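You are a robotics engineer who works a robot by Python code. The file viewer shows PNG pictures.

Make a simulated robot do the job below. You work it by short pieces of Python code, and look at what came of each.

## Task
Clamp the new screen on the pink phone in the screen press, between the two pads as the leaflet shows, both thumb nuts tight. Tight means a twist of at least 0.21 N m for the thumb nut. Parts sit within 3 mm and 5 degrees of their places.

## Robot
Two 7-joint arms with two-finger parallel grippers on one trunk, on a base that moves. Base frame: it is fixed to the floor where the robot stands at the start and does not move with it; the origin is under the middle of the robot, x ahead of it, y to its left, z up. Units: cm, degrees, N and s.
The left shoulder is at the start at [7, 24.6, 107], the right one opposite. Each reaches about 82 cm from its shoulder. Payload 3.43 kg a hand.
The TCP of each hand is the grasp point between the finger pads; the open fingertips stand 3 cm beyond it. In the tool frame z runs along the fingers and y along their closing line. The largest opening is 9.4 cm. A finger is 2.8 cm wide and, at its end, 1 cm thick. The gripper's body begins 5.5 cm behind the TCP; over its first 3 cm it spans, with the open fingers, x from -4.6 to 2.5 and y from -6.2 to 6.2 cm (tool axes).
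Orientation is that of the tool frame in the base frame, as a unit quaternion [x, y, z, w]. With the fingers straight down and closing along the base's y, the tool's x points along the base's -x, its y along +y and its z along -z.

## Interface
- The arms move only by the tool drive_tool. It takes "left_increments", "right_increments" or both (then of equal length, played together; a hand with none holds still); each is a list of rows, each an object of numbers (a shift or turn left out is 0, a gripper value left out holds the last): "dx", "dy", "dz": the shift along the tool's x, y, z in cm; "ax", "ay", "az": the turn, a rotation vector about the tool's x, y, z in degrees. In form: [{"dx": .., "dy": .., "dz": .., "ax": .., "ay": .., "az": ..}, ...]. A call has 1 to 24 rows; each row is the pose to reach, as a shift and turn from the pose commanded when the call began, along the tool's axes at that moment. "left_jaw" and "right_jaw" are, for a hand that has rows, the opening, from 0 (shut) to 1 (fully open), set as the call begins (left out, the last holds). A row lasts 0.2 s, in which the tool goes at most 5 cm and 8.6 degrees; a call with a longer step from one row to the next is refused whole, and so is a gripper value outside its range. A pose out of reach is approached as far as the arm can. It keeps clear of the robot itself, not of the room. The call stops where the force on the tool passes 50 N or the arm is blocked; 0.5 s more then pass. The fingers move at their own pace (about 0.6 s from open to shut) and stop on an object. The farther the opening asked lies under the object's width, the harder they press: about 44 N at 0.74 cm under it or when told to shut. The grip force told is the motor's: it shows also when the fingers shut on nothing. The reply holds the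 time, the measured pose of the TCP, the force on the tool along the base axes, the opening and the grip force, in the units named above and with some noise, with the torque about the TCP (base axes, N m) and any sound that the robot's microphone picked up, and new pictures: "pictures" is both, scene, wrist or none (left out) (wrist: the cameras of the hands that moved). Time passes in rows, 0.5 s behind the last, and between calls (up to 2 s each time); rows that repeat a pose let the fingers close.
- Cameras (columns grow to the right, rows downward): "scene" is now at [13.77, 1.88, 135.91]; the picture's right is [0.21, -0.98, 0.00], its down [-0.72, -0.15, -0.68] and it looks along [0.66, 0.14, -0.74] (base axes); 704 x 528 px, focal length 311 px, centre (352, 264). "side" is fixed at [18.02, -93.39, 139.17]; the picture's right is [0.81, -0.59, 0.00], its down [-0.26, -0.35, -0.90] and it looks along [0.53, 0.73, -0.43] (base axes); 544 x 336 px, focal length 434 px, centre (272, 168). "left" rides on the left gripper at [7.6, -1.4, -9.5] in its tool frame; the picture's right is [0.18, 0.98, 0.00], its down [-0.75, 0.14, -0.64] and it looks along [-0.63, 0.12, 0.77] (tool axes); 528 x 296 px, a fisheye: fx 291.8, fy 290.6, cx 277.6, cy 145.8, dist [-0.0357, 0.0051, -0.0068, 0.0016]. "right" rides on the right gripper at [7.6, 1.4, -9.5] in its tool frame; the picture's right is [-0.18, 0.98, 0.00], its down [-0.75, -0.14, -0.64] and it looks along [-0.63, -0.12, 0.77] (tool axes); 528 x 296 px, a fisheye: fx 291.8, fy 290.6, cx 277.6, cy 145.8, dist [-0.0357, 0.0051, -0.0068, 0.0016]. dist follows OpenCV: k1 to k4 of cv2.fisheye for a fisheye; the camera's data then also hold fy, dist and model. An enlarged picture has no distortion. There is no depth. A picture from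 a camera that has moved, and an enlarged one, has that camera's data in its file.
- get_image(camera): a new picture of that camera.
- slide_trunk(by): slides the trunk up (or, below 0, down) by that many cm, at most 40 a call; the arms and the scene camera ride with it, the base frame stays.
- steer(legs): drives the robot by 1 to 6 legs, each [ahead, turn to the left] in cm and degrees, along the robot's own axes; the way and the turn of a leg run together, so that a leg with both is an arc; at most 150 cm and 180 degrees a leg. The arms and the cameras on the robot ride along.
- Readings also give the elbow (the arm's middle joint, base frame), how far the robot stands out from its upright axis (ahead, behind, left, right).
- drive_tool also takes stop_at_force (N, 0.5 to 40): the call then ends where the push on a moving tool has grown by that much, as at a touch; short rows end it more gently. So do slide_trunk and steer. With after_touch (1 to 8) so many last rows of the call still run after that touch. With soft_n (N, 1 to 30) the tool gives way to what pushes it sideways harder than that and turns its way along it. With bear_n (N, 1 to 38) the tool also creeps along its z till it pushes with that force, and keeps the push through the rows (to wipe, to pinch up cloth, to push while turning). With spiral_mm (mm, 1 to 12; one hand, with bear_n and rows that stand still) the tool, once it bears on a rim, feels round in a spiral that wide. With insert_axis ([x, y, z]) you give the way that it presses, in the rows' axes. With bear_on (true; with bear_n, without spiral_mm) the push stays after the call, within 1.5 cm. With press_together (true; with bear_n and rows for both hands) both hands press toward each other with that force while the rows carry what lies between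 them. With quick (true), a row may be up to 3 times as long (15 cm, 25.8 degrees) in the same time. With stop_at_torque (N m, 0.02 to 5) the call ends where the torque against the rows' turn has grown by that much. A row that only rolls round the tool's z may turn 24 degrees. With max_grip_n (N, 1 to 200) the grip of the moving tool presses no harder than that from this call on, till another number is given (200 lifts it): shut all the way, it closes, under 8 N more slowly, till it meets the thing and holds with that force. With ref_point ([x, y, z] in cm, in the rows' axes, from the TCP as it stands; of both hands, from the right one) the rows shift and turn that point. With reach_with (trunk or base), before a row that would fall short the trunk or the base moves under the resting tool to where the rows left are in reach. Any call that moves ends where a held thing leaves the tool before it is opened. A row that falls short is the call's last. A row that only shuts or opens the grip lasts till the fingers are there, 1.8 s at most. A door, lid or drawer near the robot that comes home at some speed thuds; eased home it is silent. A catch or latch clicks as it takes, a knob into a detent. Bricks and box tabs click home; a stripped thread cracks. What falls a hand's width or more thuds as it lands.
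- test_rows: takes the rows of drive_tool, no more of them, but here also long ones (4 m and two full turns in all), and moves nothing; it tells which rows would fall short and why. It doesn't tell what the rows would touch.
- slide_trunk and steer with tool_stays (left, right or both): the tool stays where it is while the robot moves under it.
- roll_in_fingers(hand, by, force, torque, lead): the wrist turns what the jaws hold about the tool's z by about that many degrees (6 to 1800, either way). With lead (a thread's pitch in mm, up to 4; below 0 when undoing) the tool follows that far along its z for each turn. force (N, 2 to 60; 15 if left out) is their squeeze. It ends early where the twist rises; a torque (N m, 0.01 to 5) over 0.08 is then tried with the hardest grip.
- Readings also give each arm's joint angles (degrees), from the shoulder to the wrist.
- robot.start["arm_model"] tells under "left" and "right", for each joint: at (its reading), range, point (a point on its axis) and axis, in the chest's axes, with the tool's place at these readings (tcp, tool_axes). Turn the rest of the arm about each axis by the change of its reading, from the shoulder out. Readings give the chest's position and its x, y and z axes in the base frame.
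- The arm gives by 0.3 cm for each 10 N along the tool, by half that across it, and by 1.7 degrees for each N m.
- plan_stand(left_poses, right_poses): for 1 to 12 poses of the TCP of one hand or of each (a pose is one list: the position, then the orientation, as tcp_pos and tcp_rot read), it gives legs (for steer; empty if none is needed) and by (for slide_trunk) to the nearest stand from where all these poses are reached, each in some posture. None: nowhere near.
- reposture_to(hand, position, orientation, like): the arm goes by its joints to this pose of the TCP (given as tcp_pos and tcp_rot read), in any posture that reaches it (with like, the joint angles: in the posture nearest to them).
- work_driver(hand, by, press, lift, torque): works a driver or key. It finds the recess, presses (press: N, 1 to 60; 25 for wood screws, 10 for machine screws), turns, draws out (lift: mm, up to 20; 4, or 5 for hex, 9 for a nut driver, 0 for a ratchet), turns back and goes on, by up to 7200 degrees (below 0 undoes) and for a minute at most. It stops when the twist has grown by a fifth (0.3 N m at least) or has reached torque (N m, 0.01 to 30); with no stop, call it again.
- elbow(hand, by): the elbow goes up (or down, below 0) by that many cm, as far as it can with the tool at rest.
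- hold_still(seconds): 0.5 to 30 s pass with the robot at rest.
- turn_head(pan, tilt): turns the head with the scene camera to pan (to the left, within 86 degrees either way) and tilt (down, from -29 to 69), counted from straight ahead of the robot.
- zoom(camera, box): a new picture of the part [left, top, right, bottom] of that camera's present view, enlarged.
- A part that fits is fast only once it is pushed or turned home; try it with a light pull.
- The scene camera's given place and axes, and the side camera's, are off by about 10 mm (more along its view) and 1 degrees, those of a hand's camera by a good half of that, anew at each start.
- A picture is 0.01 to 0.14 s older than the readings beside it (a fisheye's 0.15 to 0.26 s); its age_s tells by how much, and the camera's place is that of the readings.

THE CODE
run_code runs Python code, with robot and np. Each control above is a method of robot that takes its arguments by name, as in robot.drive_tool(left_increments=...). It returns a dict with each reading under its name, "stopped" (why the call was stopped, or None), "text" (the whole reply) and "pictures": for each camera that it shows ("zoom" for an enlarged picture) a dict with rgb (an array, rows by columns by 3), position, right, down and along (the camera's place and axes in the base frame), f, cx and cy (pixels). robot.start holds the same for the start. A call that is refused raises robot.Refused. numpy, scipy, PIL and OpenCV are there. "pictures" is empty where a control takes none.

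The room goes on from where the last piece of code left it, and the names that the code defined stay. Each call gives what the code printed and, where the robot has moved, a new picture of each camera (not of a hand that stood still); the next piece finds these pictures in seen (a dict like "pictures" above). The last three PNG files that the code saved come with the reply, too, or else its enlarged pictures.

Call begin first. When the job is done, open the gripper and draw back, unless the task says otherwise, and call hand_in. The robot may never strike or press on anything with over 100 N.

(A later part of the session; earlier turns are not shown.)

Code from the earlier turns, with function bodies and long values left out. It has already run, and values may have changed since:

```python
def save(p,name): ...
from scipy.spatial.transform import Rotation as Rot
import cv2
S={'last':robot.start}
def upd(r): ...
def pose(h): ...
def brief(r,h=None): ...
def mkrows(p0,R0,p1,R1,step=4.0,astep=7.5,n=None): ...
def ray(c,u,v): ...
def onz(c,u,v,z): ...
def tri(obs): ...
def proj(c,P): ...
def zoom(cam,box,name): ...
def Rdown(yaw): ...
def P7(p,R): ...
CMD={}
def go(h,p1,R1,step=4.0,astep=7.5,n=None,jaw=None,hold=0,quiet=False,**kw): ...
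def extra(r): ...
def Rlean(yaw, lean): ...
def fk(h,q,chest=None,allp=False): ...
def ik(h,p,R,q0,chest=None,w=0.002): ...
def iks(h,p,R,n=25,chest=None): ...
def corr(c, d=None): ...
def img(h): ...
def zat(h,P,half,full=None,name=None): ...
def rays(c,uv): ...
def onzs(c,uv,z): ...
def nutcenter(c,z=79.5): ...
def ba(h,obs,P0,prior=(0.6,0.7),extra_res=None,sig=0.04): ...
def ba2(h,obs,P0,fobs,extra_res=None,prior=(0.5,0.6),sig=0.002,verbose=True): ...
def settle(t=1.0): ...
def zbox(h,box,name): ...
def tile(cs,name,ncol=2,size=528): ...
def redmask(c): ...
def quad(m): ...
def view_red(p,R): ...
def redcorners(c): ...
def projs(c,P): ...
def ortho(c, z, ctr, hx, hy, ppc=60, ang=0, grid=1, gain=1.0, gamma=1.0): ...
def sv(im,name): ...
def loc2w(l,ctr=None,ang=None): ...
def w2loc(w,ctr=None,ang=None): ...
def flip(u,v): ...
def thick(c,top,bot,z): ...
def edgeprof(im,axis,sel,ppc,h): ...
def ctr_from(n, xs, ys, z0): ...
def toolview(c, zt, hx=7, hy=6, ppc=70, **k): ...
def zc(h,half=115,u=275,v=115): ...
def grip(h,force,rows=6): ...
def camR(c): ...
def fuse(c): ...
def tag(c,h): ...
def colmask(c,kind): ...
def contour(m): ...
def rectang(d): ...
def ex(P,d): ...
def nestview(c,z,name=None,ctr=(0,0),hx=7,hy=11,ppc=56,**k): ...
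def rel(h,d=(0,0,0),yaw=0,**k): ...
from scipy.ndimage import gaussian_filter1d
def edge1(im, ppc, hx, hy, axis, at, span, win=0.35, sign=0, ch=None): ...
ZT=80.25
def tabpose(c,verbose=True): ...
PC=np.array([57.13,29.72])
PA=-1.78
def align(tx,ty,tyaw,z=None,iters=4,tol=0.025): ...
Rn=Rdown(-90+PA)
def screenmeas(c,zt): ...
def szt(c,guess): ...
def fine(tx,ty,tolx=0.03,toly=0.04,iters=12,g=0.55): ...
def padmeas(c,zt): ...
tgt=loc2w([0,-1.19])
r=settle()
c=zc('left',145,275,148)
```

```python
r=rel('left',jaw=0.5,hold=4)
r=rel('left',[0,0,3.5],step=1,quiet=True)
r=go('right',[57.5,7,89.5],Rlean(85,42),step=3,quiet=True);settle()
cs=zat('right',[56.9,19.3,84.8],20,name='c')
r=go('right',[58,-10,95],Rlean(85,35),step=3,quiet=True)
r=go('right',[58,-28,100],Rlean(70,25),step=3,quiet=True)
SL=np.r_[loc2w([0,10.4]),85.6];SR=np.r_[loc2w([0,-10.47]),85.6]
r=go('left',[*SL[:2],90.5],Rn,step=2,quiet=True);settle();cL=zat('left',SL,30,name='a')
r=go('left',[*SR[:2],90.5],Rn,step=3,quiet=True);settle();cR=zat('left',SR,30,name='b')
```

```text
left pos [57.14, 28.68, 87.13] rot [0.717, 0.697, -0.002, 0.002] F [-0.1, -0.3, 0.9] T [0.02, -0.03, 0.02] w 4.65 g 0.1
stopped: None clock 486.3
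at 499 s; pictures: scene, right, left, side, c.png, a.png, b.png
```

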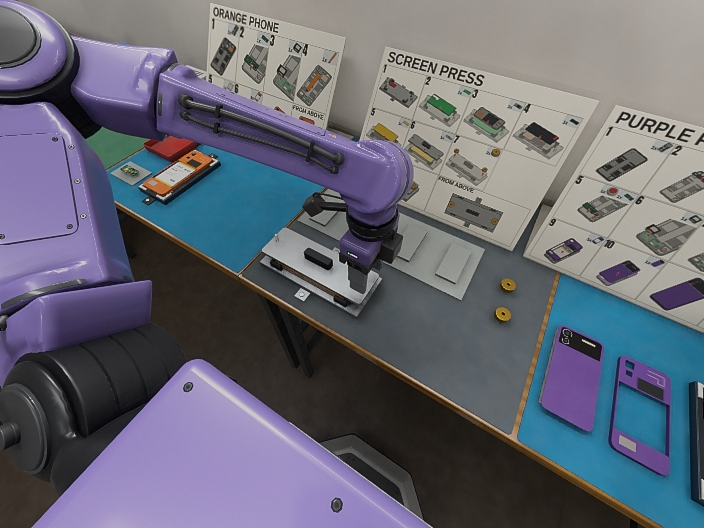

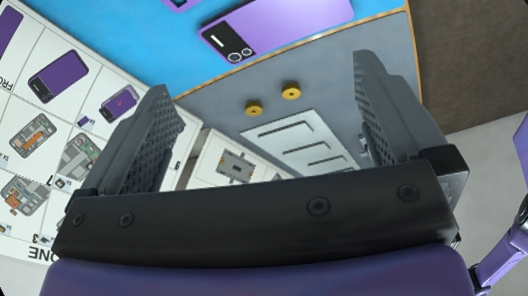

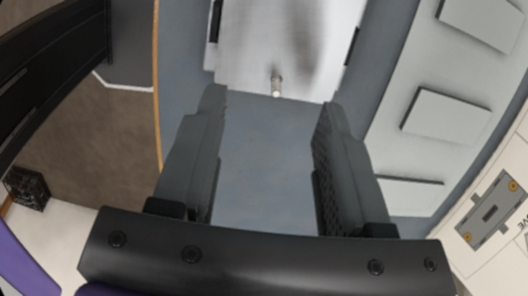

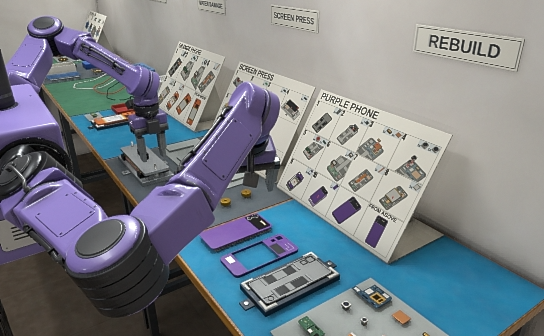

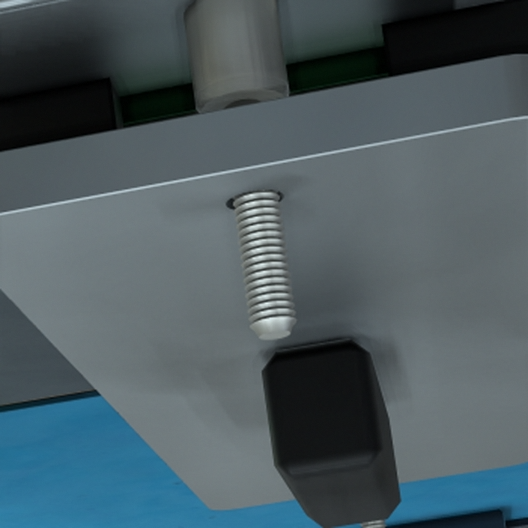

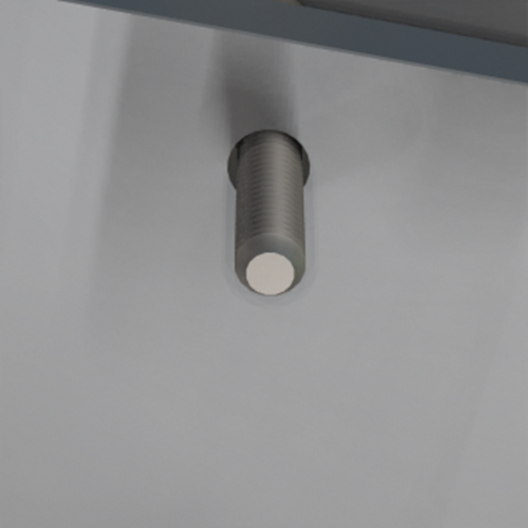

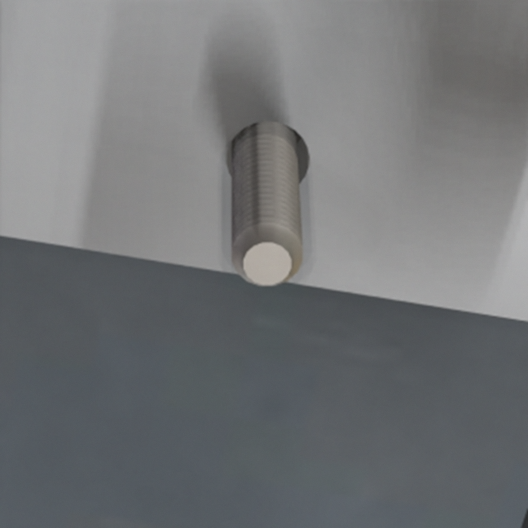

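```python
c=corr(cs)
ZP=83.75
hR=onz(corr(cR),268,160,ZP);hL=onz(corr(cL),269,170,ZP);print('holes',hL,hR,np.linalg.norm(hL-hR))
hr=onz(c,255,200,ZP);print('hole by right cam',hr)
def zon(u,v,P):
    o,d=ray(c,u,v);t=np.linalg.norm((P-o)[:2])/np.linalg.norm(d[:2]);return (o+d*t)
print('tip',zon(273,334,hr),'dia',np.linalg.norm(zon(238,262,hr)-zon(288,256,hr)))
# brightness along the stud's front line
o=c['position'];n=(o-hr);n[2]=0;n/=np.linalg.norm(n)
zs=np.arange(ZP+0.05,ZP+1.55,0.004);P=np.array([[*(hr+n*0.27)[:2],z] for z in zs]);uv=projs(c,P).astype(np.float32)
prof=cv2.remap(cs['rgb'].astype(np.float32).mean(2),uv[None,:,0],uv[None,:,1],cv2.INTER_LINEAR)[0];prof-=gaussian_filter1d(prof,25)
ps=np.arange(.05,.2,.001);print('pitch',ps[np.argmax([abs((prof*np.exp(2j*np.pi*zs/p)).sum()) for p in ps])])
for cc,h,uv in((cL,hL,(270,273)),(cR,hR,(267,263))):
    o,d=ray(corr(cc),*uv);t=np.linalg.norm((h-o)[:2])/np.linalg.norm(d[:2]);print(o+d*t)
```

```text
holes [57.48132026 40.07113595 83.75      ] [56.81907924 19.30854743 83.75      ] 20.77314721557173
hole by right cam [56.9320567  19.65387852 83.75      ]
tip [56.9321137  19.653872   85.50265775] dia 0.6299221049387991
pitch 0.10100000000000005
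[57.48327368 40.07146343 85.53810403]
[56.78410463 19.3018271  85.55741058]
at 499 s; pictures: none, as the robot has not moved
```

```python
SL=np.array([57.48,40.07,85.54]);SR=np.array([56.80,19.31,85.54])
N1=onz(seen['scene'],503,313,81.25);N2=onz(seen['scene'],508,284,81.25);print(N1,N2)
r=go('left',[62,8,92],Rn,step=3,quiet=True)
r=go('left',[66.0,-5.3,87],Rn,step=2.5,quiet=True);settle()
def nutpose(c,z):
    cc=corr(c);a=c['rgb'].astype(float);m=((a[...,0]>a[...,1]*1.08)&(a[...,0]>a[...,2]*2.0)&(a[...,0]>60)).astype(np.uint8)
    k=contour(cv2.morphologyEx(m,cv2.MORPH_OPEN,np.ones((3,3),np.uint8)));P=onzs(cc,k,z)[:,:2]
    return P
c=zat('left',[66.2,-5.2,81.25],48,name='b');sv(ortho(c,81.25,[66.2,-5.2],2.5,2.5,160,0,grid=.5),'a');print(c['p'])
```

```text
[65.47578895 -4.62271157 81.25      ] [72.34121198 -3.82131589 81.25      ]
[66.05856299 -5.37501901 86.95251137]
at 504 s; pictures: scene, left, side, b.png, a.png
```

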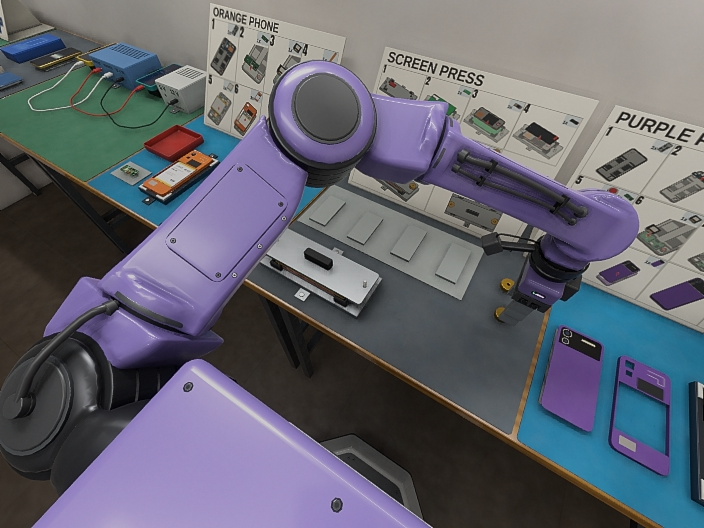

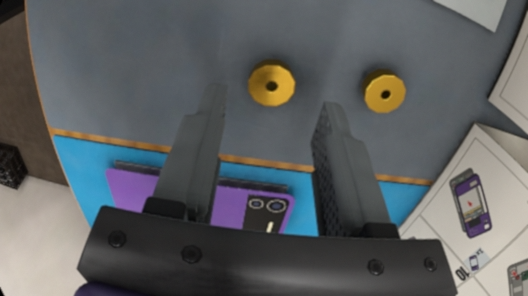

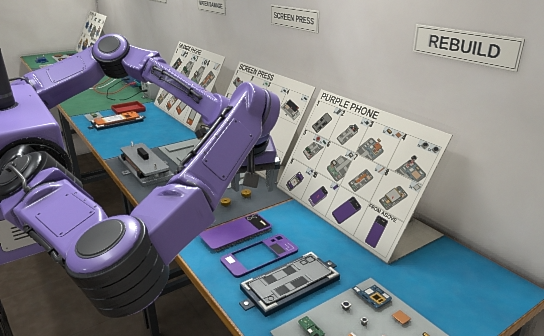

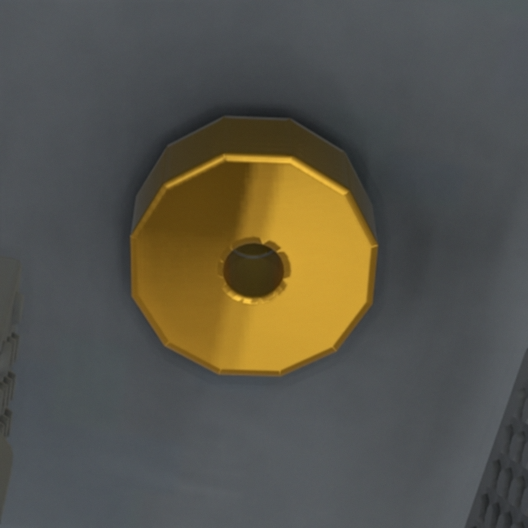

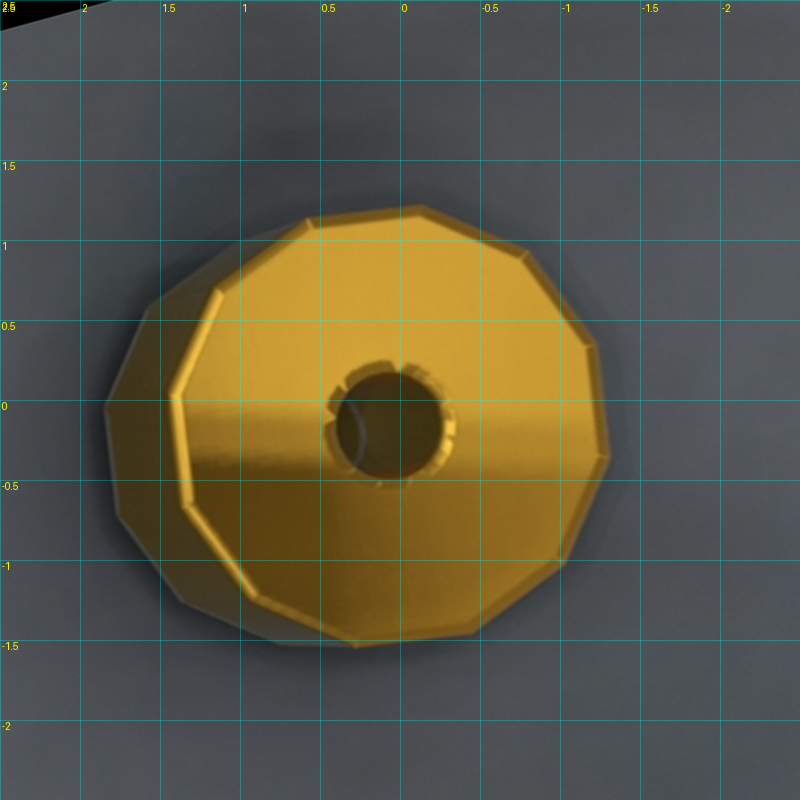

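```python
Rk=Rdown(-82.8)
r=go('left',[66.04,-5.14,84.6],Rk,step=1.2,quiet=True)
r=go('left',[66.04,-5.14,83.25],Rk,step=0.3,stop_at_force=3);settle(.7)
def nutview(zt,name,hx=2.5):
    c=robot.zoom(camera='left',box=[215,65,335,185])['pictures']['zoom'];tag(c,'left');sv(toolview(c,zt,hx,2.5,160,grid=.5),name);return c
c=nutview(2.1,'a');print(c['p'],np.degrees((c['R']*Rk.inv()).as_rotvec()))
```

```text
left pos [66.1, -5.18, 83.26] rot [0.661, 0.75, 0.003, 0.0] F [-0.1, 0.5, -0.3] T [-0.01, 0.0, 0.0] w 4.65 g 0.1
stopped: None clock 506.5
[66.06988486 -5.14819048 83.18885665] [ 0.25352309 -0.2226538   0.10647785]
at 507 s; pictures: scene, left, side, a.png
```

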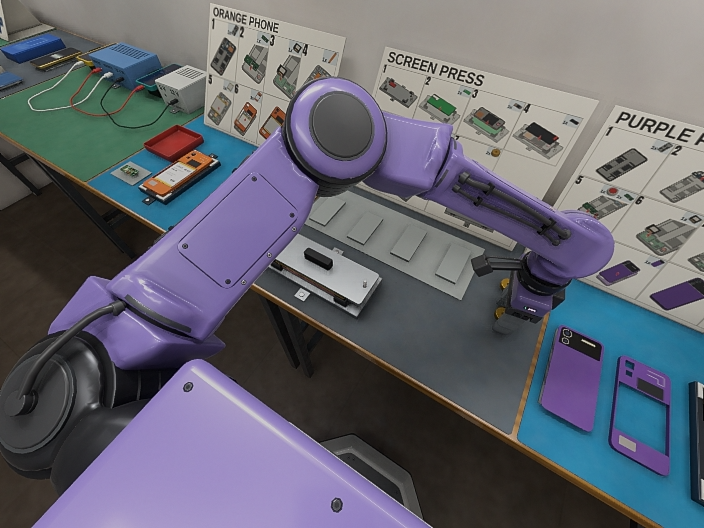

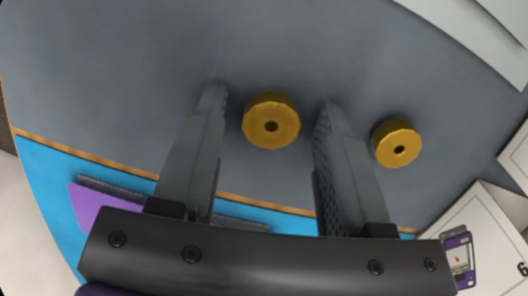

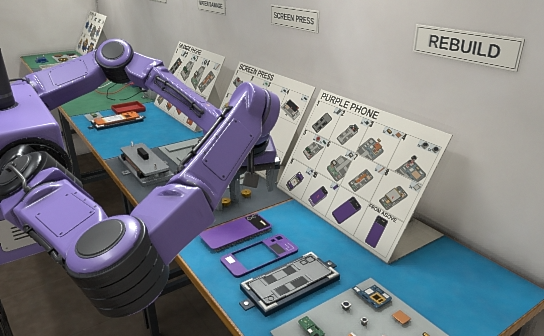

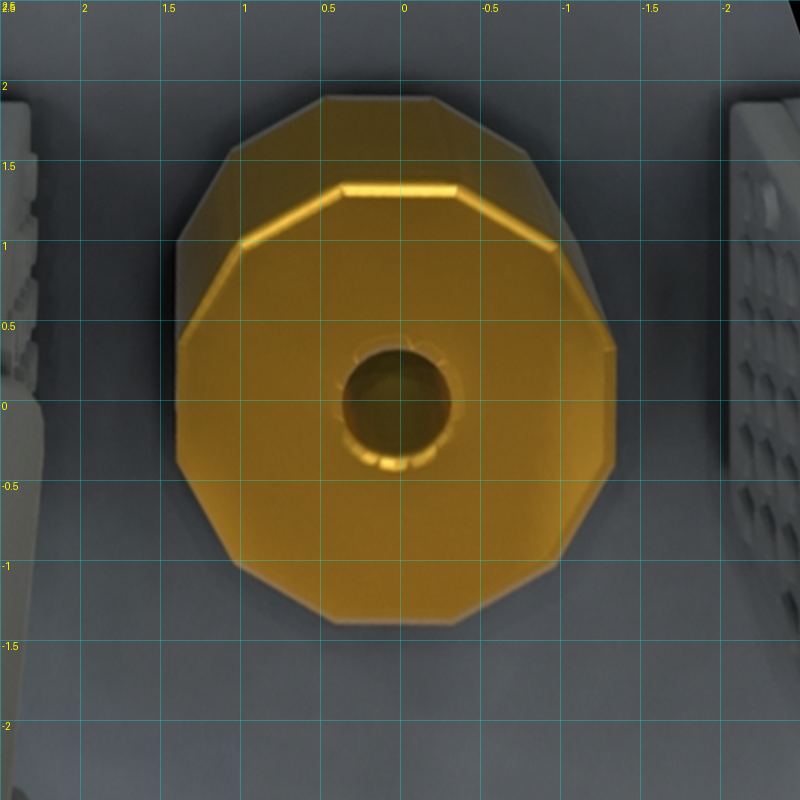

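```python
r=grip('left',25)
r=rel('left',[0,0,2],step=0.5);settle(.6);c=nutview(2.1,'a')
r=rel('left',[0,0,7],step=2,quiet=True)
r=go('left',[*SR[:2],92.5],Rn,step=3,quiet=True);settle()
c=zc('left',80,275,82);print(c['p'],np.degrees((c['R']*Rn.inv()).as_rotvec()))
sv(np.hstack([ortho(c,ZP,SR,2.5,2.5,110,PA,grid=.5),ortho(c,85.54,SR,2.5,2.5,110,PA,grid=.5)]),'b')
```

```text
left pos [66.04, -5.2, 83.19] rot [0.661, 0.75, 0.002, 0.0] F [0.4, -0.2, -0.5] T [0.01, -0.05, 0.0] w 2.53 g 25.1
stopped: None clock 509.7
left pos [66.1, -5.34, 85.27] rot [0.661, 0.75, 0.002, 0.0] F [0.8, 0.3, -0.5] T [-0.03, -0.03, 0.01] w 2.53 g 25.3
stopped: None clock 511.0
[56.77707171 19.10806651 92.57818357] [ 0.14999901 -0.25485808  0.16939552]
at 516 s; pictures: scene, left, side, a.png, b.png
```

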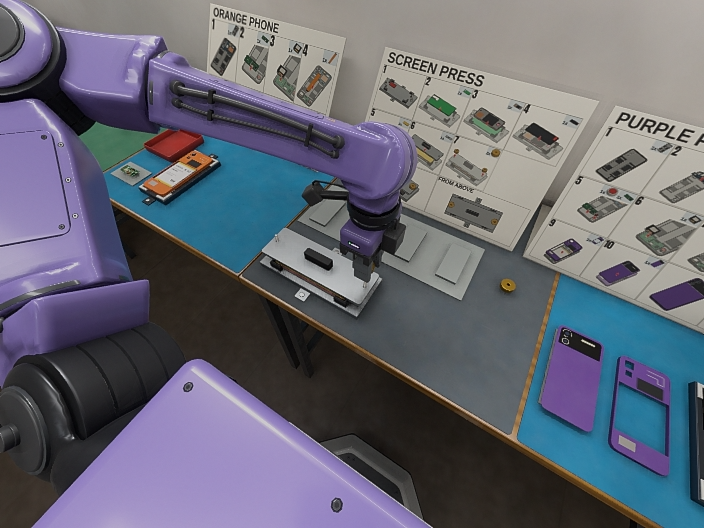

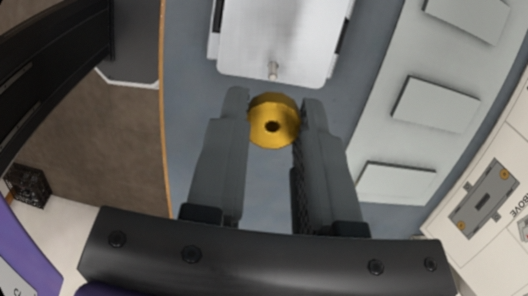

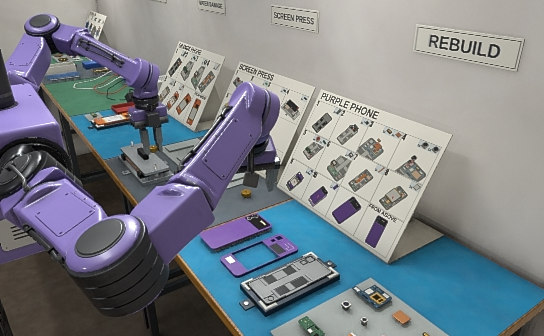

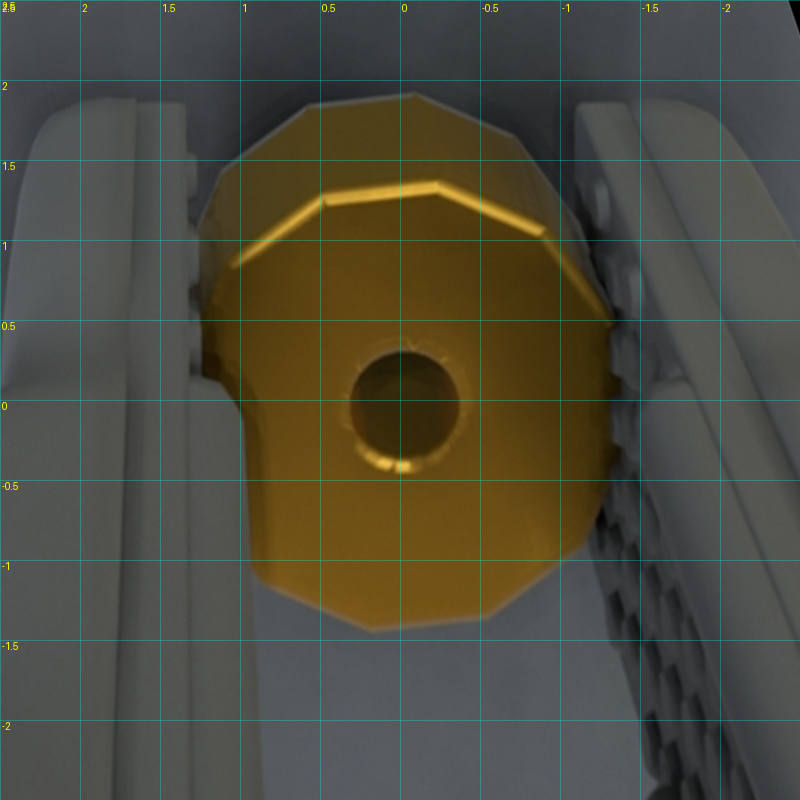

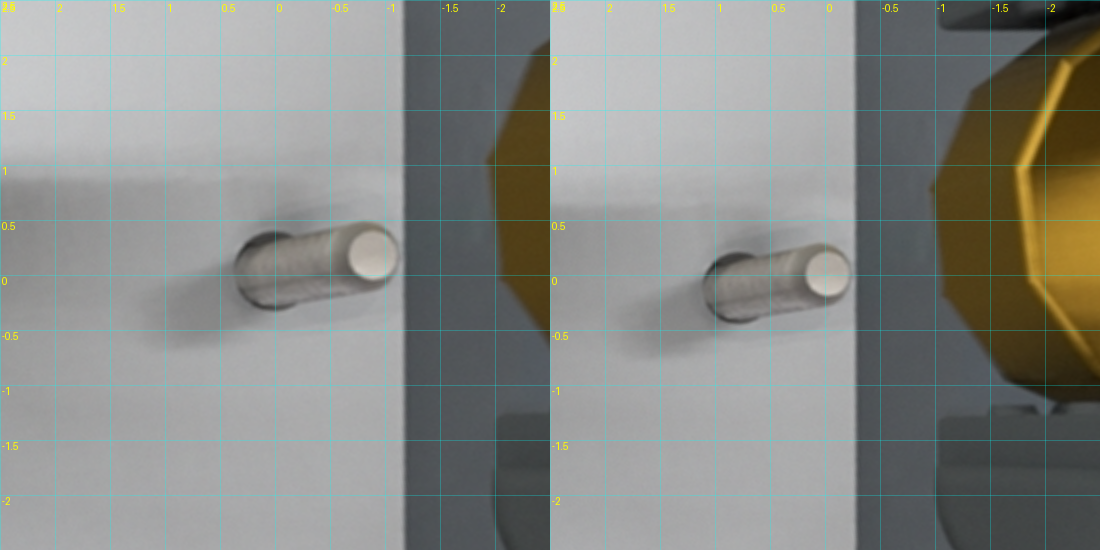

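```python
def fpose(h='left'):
    c=img(h);return c['p'],c['R']
def servo(P,R,tol=0.04,iters=5,g=0.7):
    for i in range(iters):
        settle(.6);p,Rm=fpose();e=np.array(P)-p;er=R*Rm.inv();print('err',e.round(3),np.degrees(er.as_rotvec()).round(2))
        if np.abs(e[:2]).max()<tol and er.magnitude()<np.radians(.25) or i==iters-1: break
        p0,R0=CMD.get('left') or pose('left');go('left',p0+e*g,Rot.from_rotvec(er.as_rotvec()*g)*R0,hold=1,quiet=True)
SR=np.array([56.81,19.30,85.54])
r=go('right',[58,-10,95],Rlean(85,35),step=3,quiet=True)
r=go('right',[57.5,1,88.5],Rlean(85,44),step=3,quiet=True)
r=go('left',[SR[0]-0.03,SR[1]+0.15,89.3],Rn,step=0.6,quiet=True)
servo([SR[0]-0.03,SR[1]+0.03,89.15],Rn)
zat('right',[56.9,19.3,85.6],20,name='b');zoom('scene',[340,255,390,305],'a');c=zc('left',80,275,82);sv(ortho(c,ZP,SR,4.5,4.5,90,PA,grid=.5),'c')
```

```text
err [ 0.031  0.072 -0.109] [-0.14  0.29 -0.23]
err [ 0.022  0.071 -0.104] [-0.15  0.29 -0.22]
err [-0.07  -0.126 -0.061] [ 0.18 -0.19  0.29]
err [0.049 0.034 0.041] [ 0.24 -0.2   0.32]
err [ 0.088 -0.035  0.039] [-0.11  0.3  -0.2 ]
at 527 s; pictures: scene, right, left, side, b.png, a.png, c.png
```

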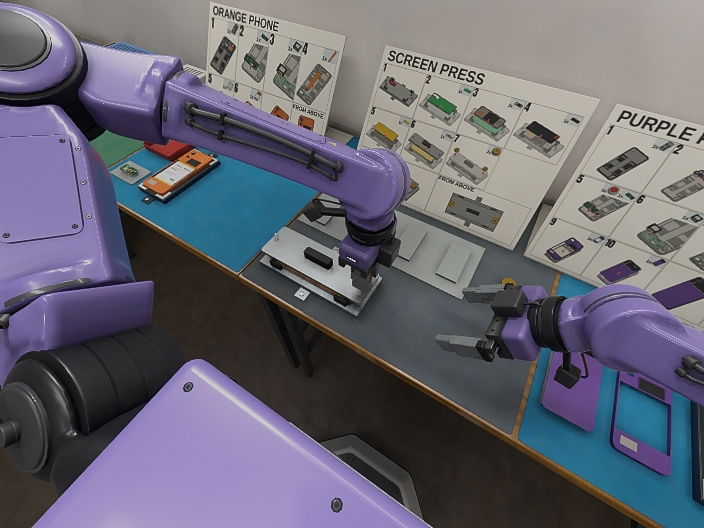

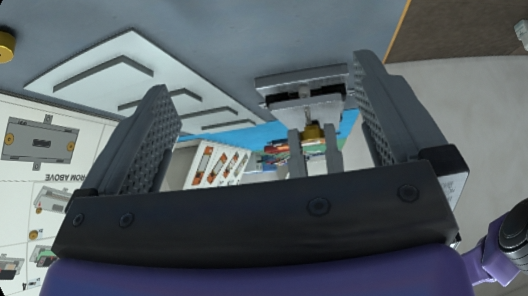

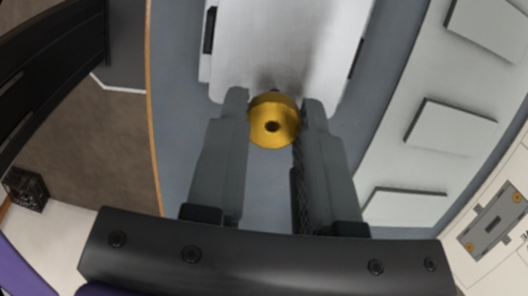

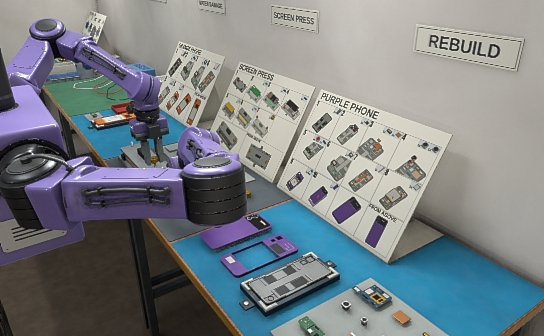

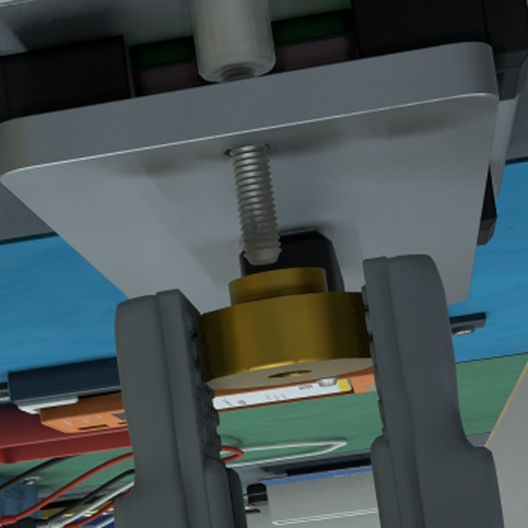

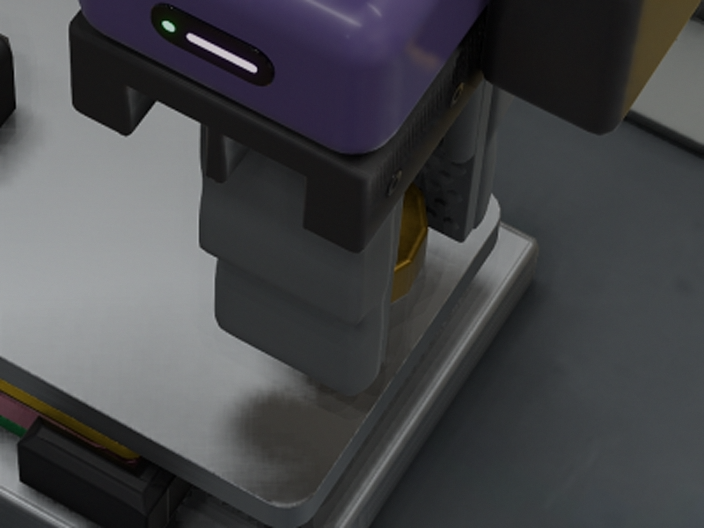

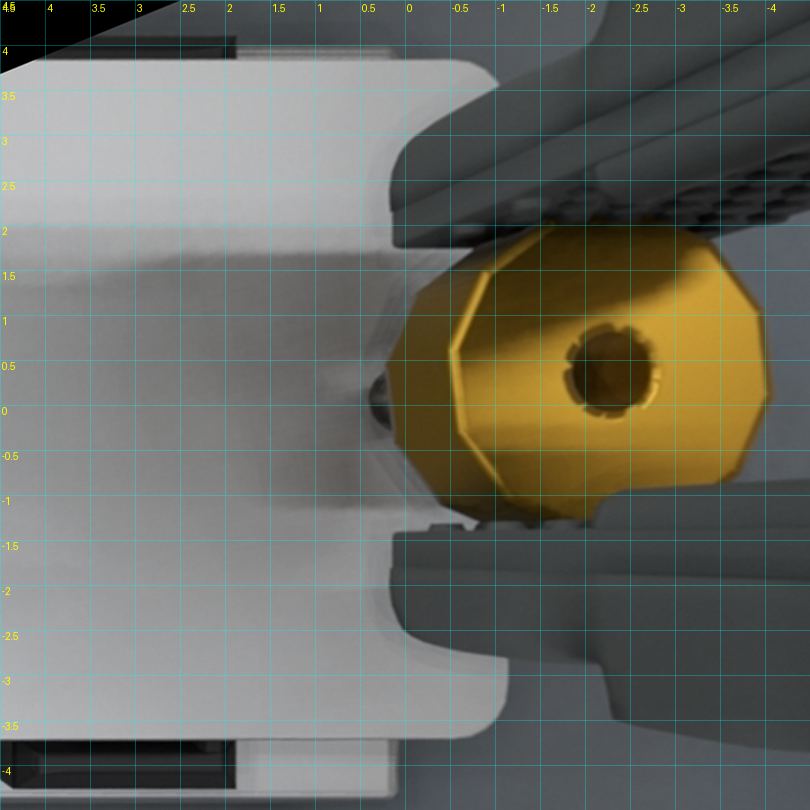

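```python
r=rel('left',[0,0,0.8],step=.5,quiet=True)
r=rel('left',yaw=85,quiet=True);settle()
a=zat('right',[56.9,19.3,87.2],18,name='a')
r=rel('left',yaw=-180,quiet=True);settle()
b=zat('right',[56.9,19.3,87.2],18,name='b')
r=rel('left',yaw=95,quiet=True);settle()
c=zat('right',[56.9,19.3,87.2],18,name='c');print(a['f'],corr(a)['position'])
```

```text
1969.7 [ 54.18395283 -10.18084235  90.44953355]
at 543 s; pictures: scene, left, side, a.png, b.png, c.png
```

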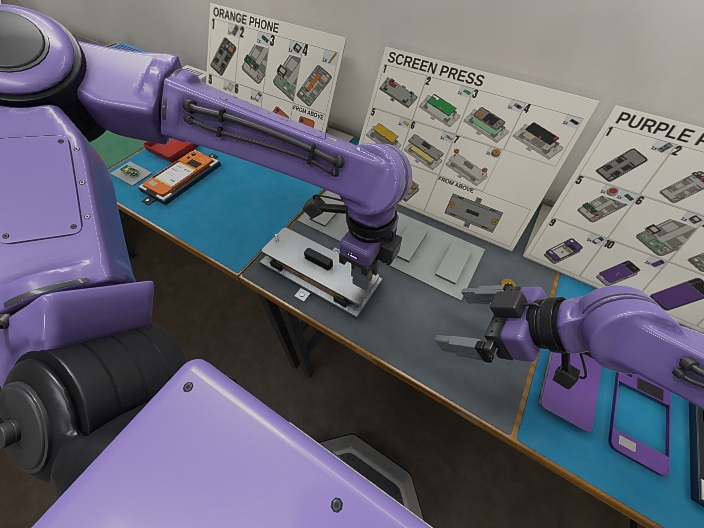

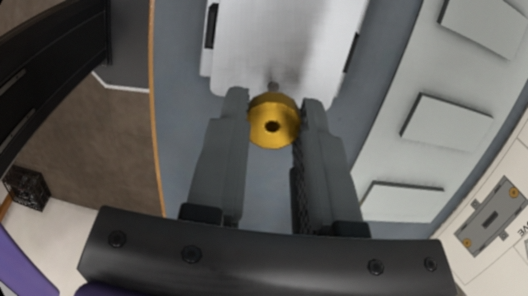

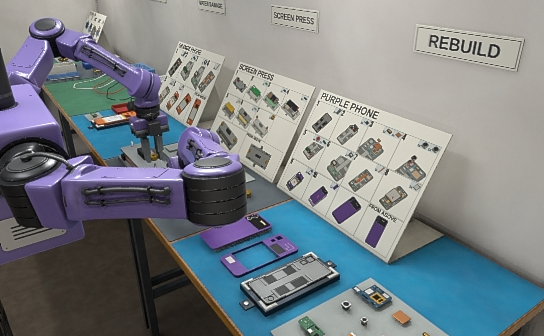

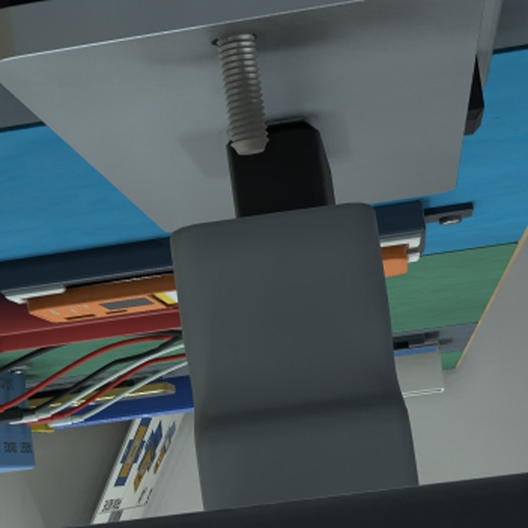

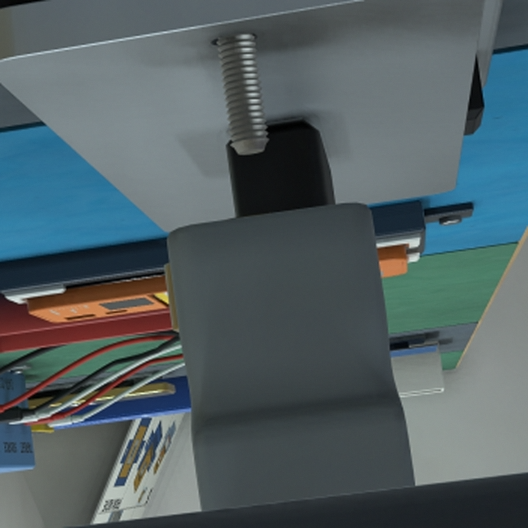

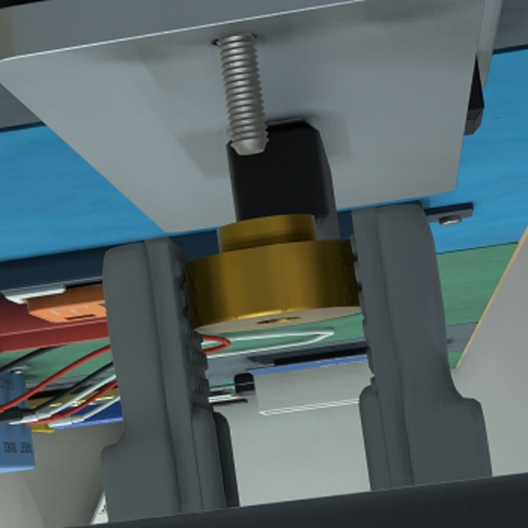

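```python
tp=loc2w([0,-6.7])
r=go('left',[*tp,90],Rn,step=1.5,quiet=True)
r=go('left',[*tp,87.6],Rn,step=0.8,quiet=True)
r=rel('left',[0,0,-1.0],step=0.06,stop_at_force=2.5)
r=rel('left',jaw=0.42,hold=3,quiet=True)
d=pose('left')[1].apply([0.27,0,0])
r=rel('left',[d[0],d[1],0.0],yaw=-7,hold=2,quiet=True);settle(.7)
c=nutview(1.68,'a');print(c['p'])
```

```text
left pos [56.85, 22.89, 87.09] rot [0.716, 0.698, 0.002, -0.001] F [0.3, 0.0, -1.1] T [-0.02, 0.0, 0.04] w 2.53 g 25.1
stopped: stopped in row 10 (left hand): the force on the tool changed by as much as was asked; the commanded pose now lies on the row's line, as far along as the tool got clock 547.6
  >> stopped in row 10 (left hand): the force on the tool changed by as much as was asked; the commanded pose now lies on the row's line, as far along as the tool got
[56.91220373 23.20827158 87.15494593]
at 550 s; pictures: scene, left, side, a.png
```

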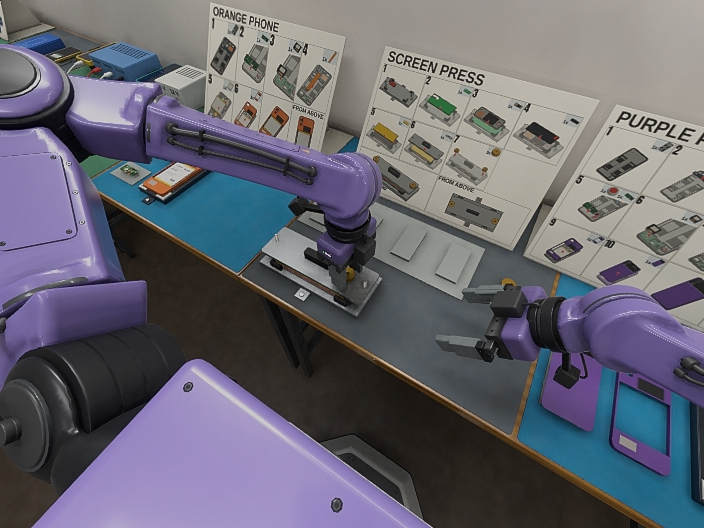

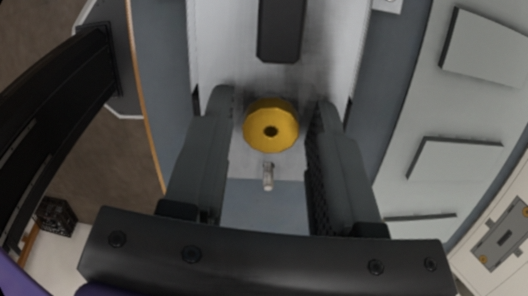

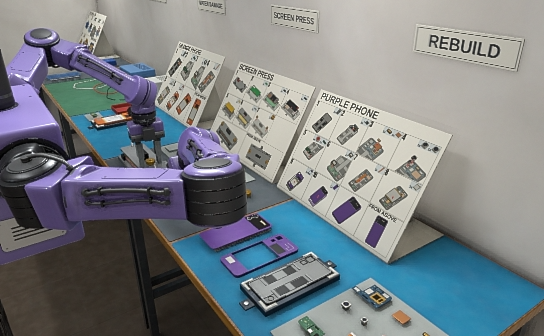

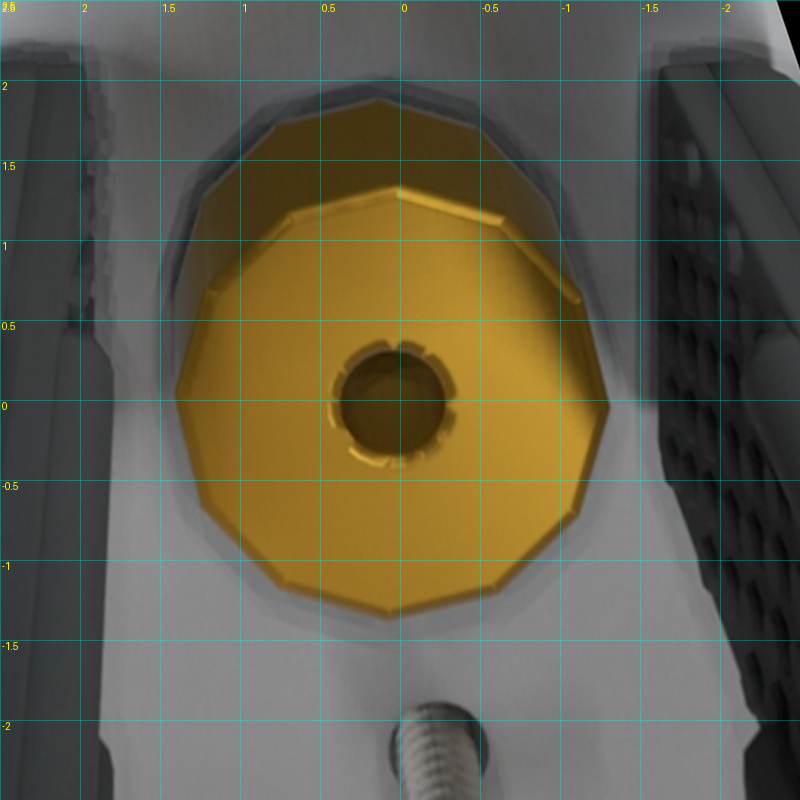

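```python
r=rel('left',[0,0,-0.08],yaw=7,hold=2,quiet=True)
r=grip('left',25)
r=rel('left',[0,0,3],step=0.6,quiet=True);settle(.6);c=nutview(1.68,'a')
r=go('left',[SR[0],SR[1],90],Rn,step=1,quiet=True)
r=go('left',[SR[0],SR[1],89.1],Rn,step=.4,quiet=True);settle();p,Rm=fpose();print(p,np.degrees((Rm*Rn.inv()).as_rotvec()),p+Rm.apply([0,0,3.25])-SR)
b=zat('right',[56.9,19.3,85.8],16,name='b')
```

```text
left pos [56.99, 23.19, 86.98] rot [0.716, 0.698, 0.001, -0.002] F [0.0, -0.4, -0.1] T [0.0, 0.03, -0.01] w 2.53 g 21.4
stopped: None clock 553.1
[56.76948126 19.35797073 89.1753921 ] [-0.33162461 -0.25943652 -0.32225642] [-0.02585579  0.0391188   0.38547985]
at 559 s; pictures: scene, left, side, a.png, b.png
```

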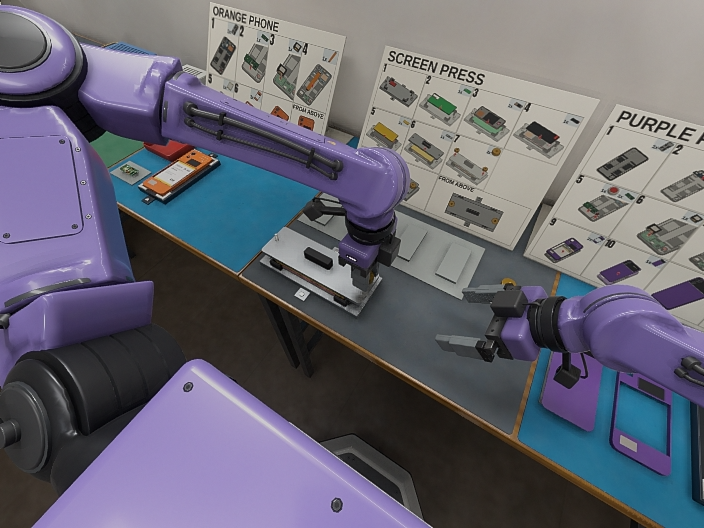

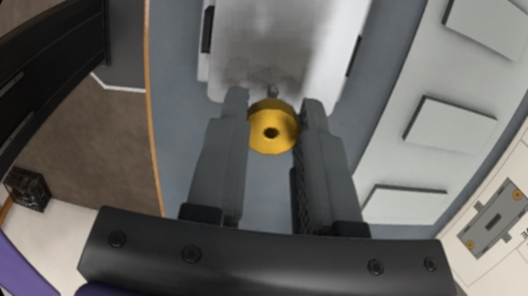

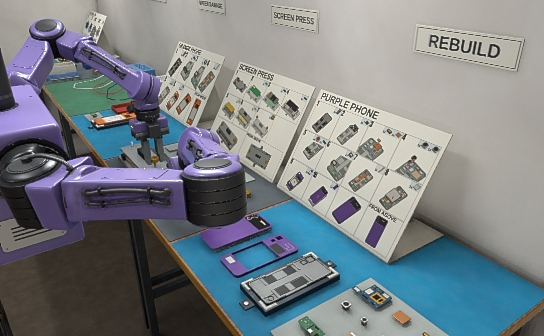

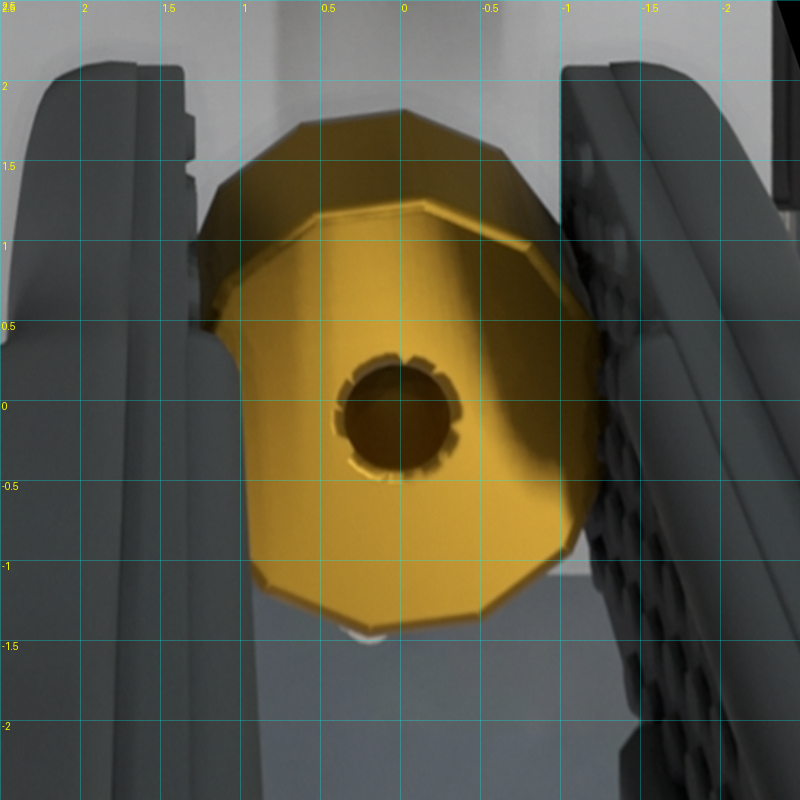

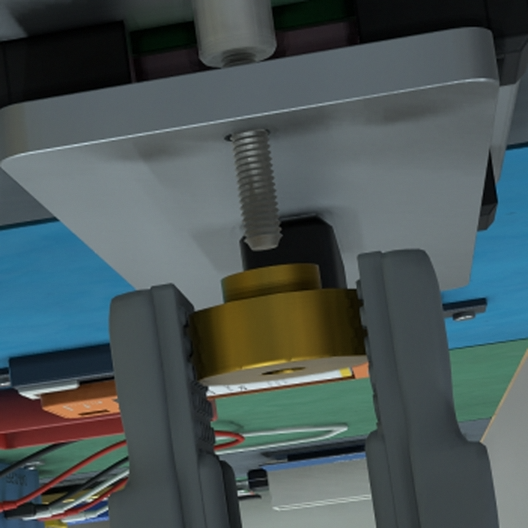

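```python
r=rel('left',[0.02,0.0,-1.1],step=0.05,stop_at_force=3);r=settle();print(r['left_mean force'],r['left_wrist_torque']);p,Rm=fpose();print(p,p+Rm.apply([0,0,3.2])-SR)
b=zat('right',[56.9,19.3,85.6],16,name='b');nutview(1.6,'a')
```

```text
left pos [56.79, 19.41, 88.85] rot [0.72, 0.694, 0.001, 0.003] F [0.3, 0.1, 1.2] T [0.01, 0.01, 0.0] w 2.53 g 21.4
stopped: stopped in row 12 (left hand): the force on the tool changed by as much as was asked; the commanded pose now lies on the row's line, as far along as the tool got clock 561.8
  >> stopped in row 12 (left hand): the force on the tool changed by as much as was asked; the commanded pose now lies on the row's line, as far along as the tool got
[-0.2, -0.18, 0.32] [-0.01, -0.01, -0.02]
[56.78858159 19.36955801 88.81212535] [-0.0030901   0.05848228  0.07219701]
at 563 s; pictures: scene, left, side, b.png, a.png
```

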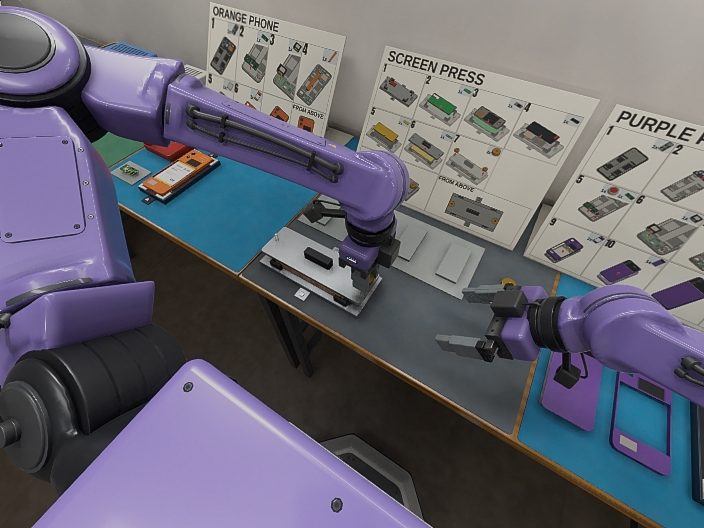

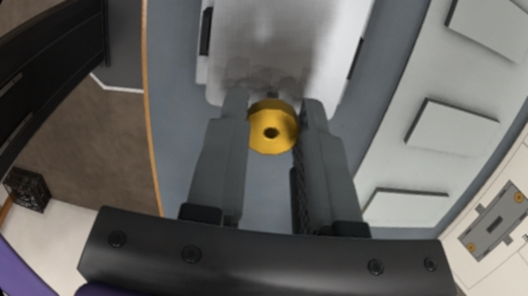

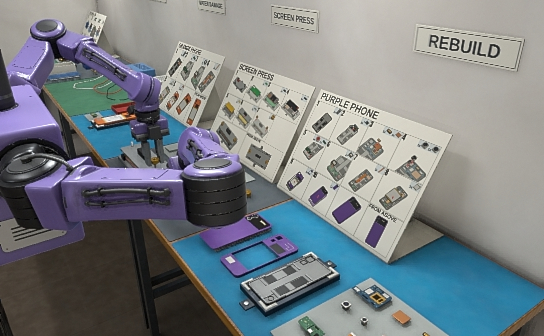

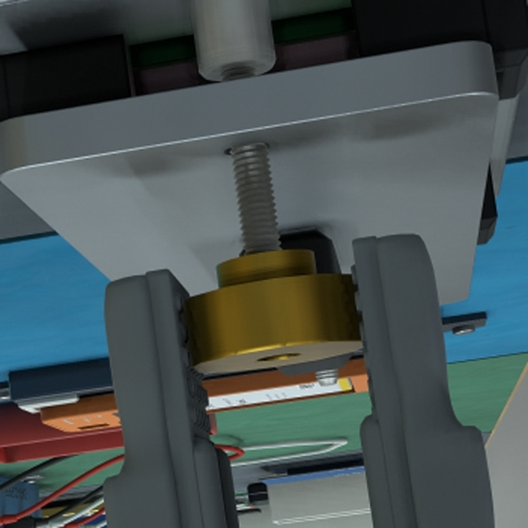

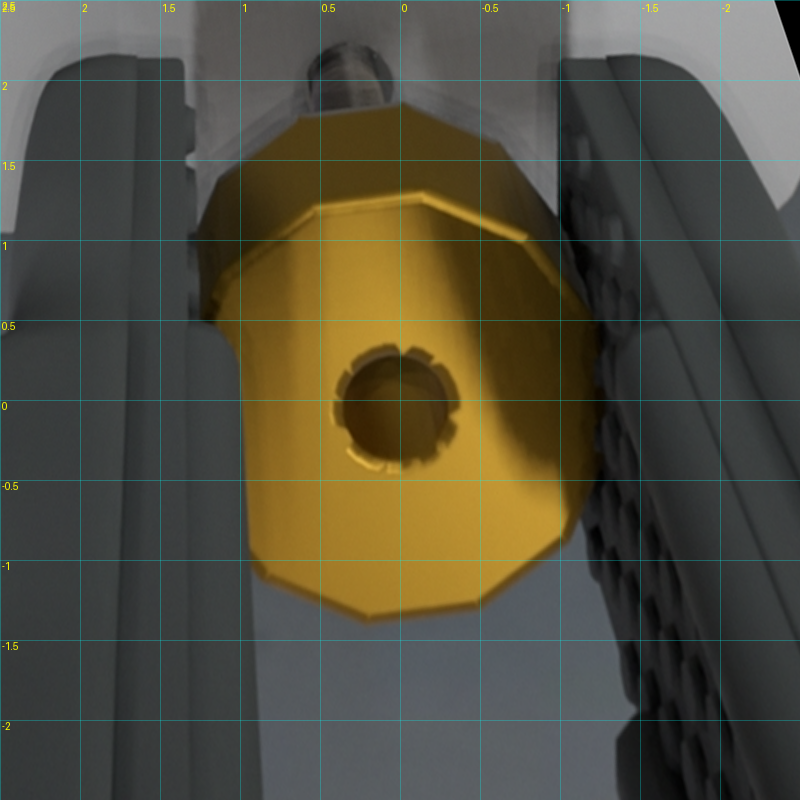

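```python
print(S['left_joint angles'],[l for l in S['last']['text'].split('\n') if 'allow' in l])
def turn(deg,dz=0.0,per=12,**k):
    n=int(np.ceil(abs(deg)/per));rows=[dict(az=deg*i/n,dz=dz*i/n) for i in range(1,n+1)]
    r=upd(robot.drive_tool(left_increments=rows,**k));CMD.pop('left',None);brief(r,'left');extra(r);print(r['left_joint angles']);return r
r=turn(150,bear_n=4,stop_at_torque=0.15)
r=settle();print(r['left_mean force'],r['left_wrist_torque']);p,Rm=fpose();print(p,p+Rm.apply([0,0,3.2])-SR)
b=zat('right',[56.9,19.3,85.6],16,name='b')
```

```text
[134.1, 49.3, 47.2, 127.8, -48.4, -81.2, -2.4] []
left pos [56.77, 19.24, 88.54] rot [0.858, -0.514, 0.0, 0.0] F [-0.6, 0.4, 0.1] T [-0.02, 0.02, 0.03] w 2.53 g 21.3
stopped: None clock 566.0
[116.8, 55.9, 65.0, 127.6, -51.2, -94.8, -144.1]
[0.08, 0.18, -0.2] [-0.01, -0.01, -0.03]
[56.84674002 19.29168542 88.54503963] [ 0.04336355 -0.01406513 -0.19494835]
at 567 s; pictures: scene, left, side, b.png
```

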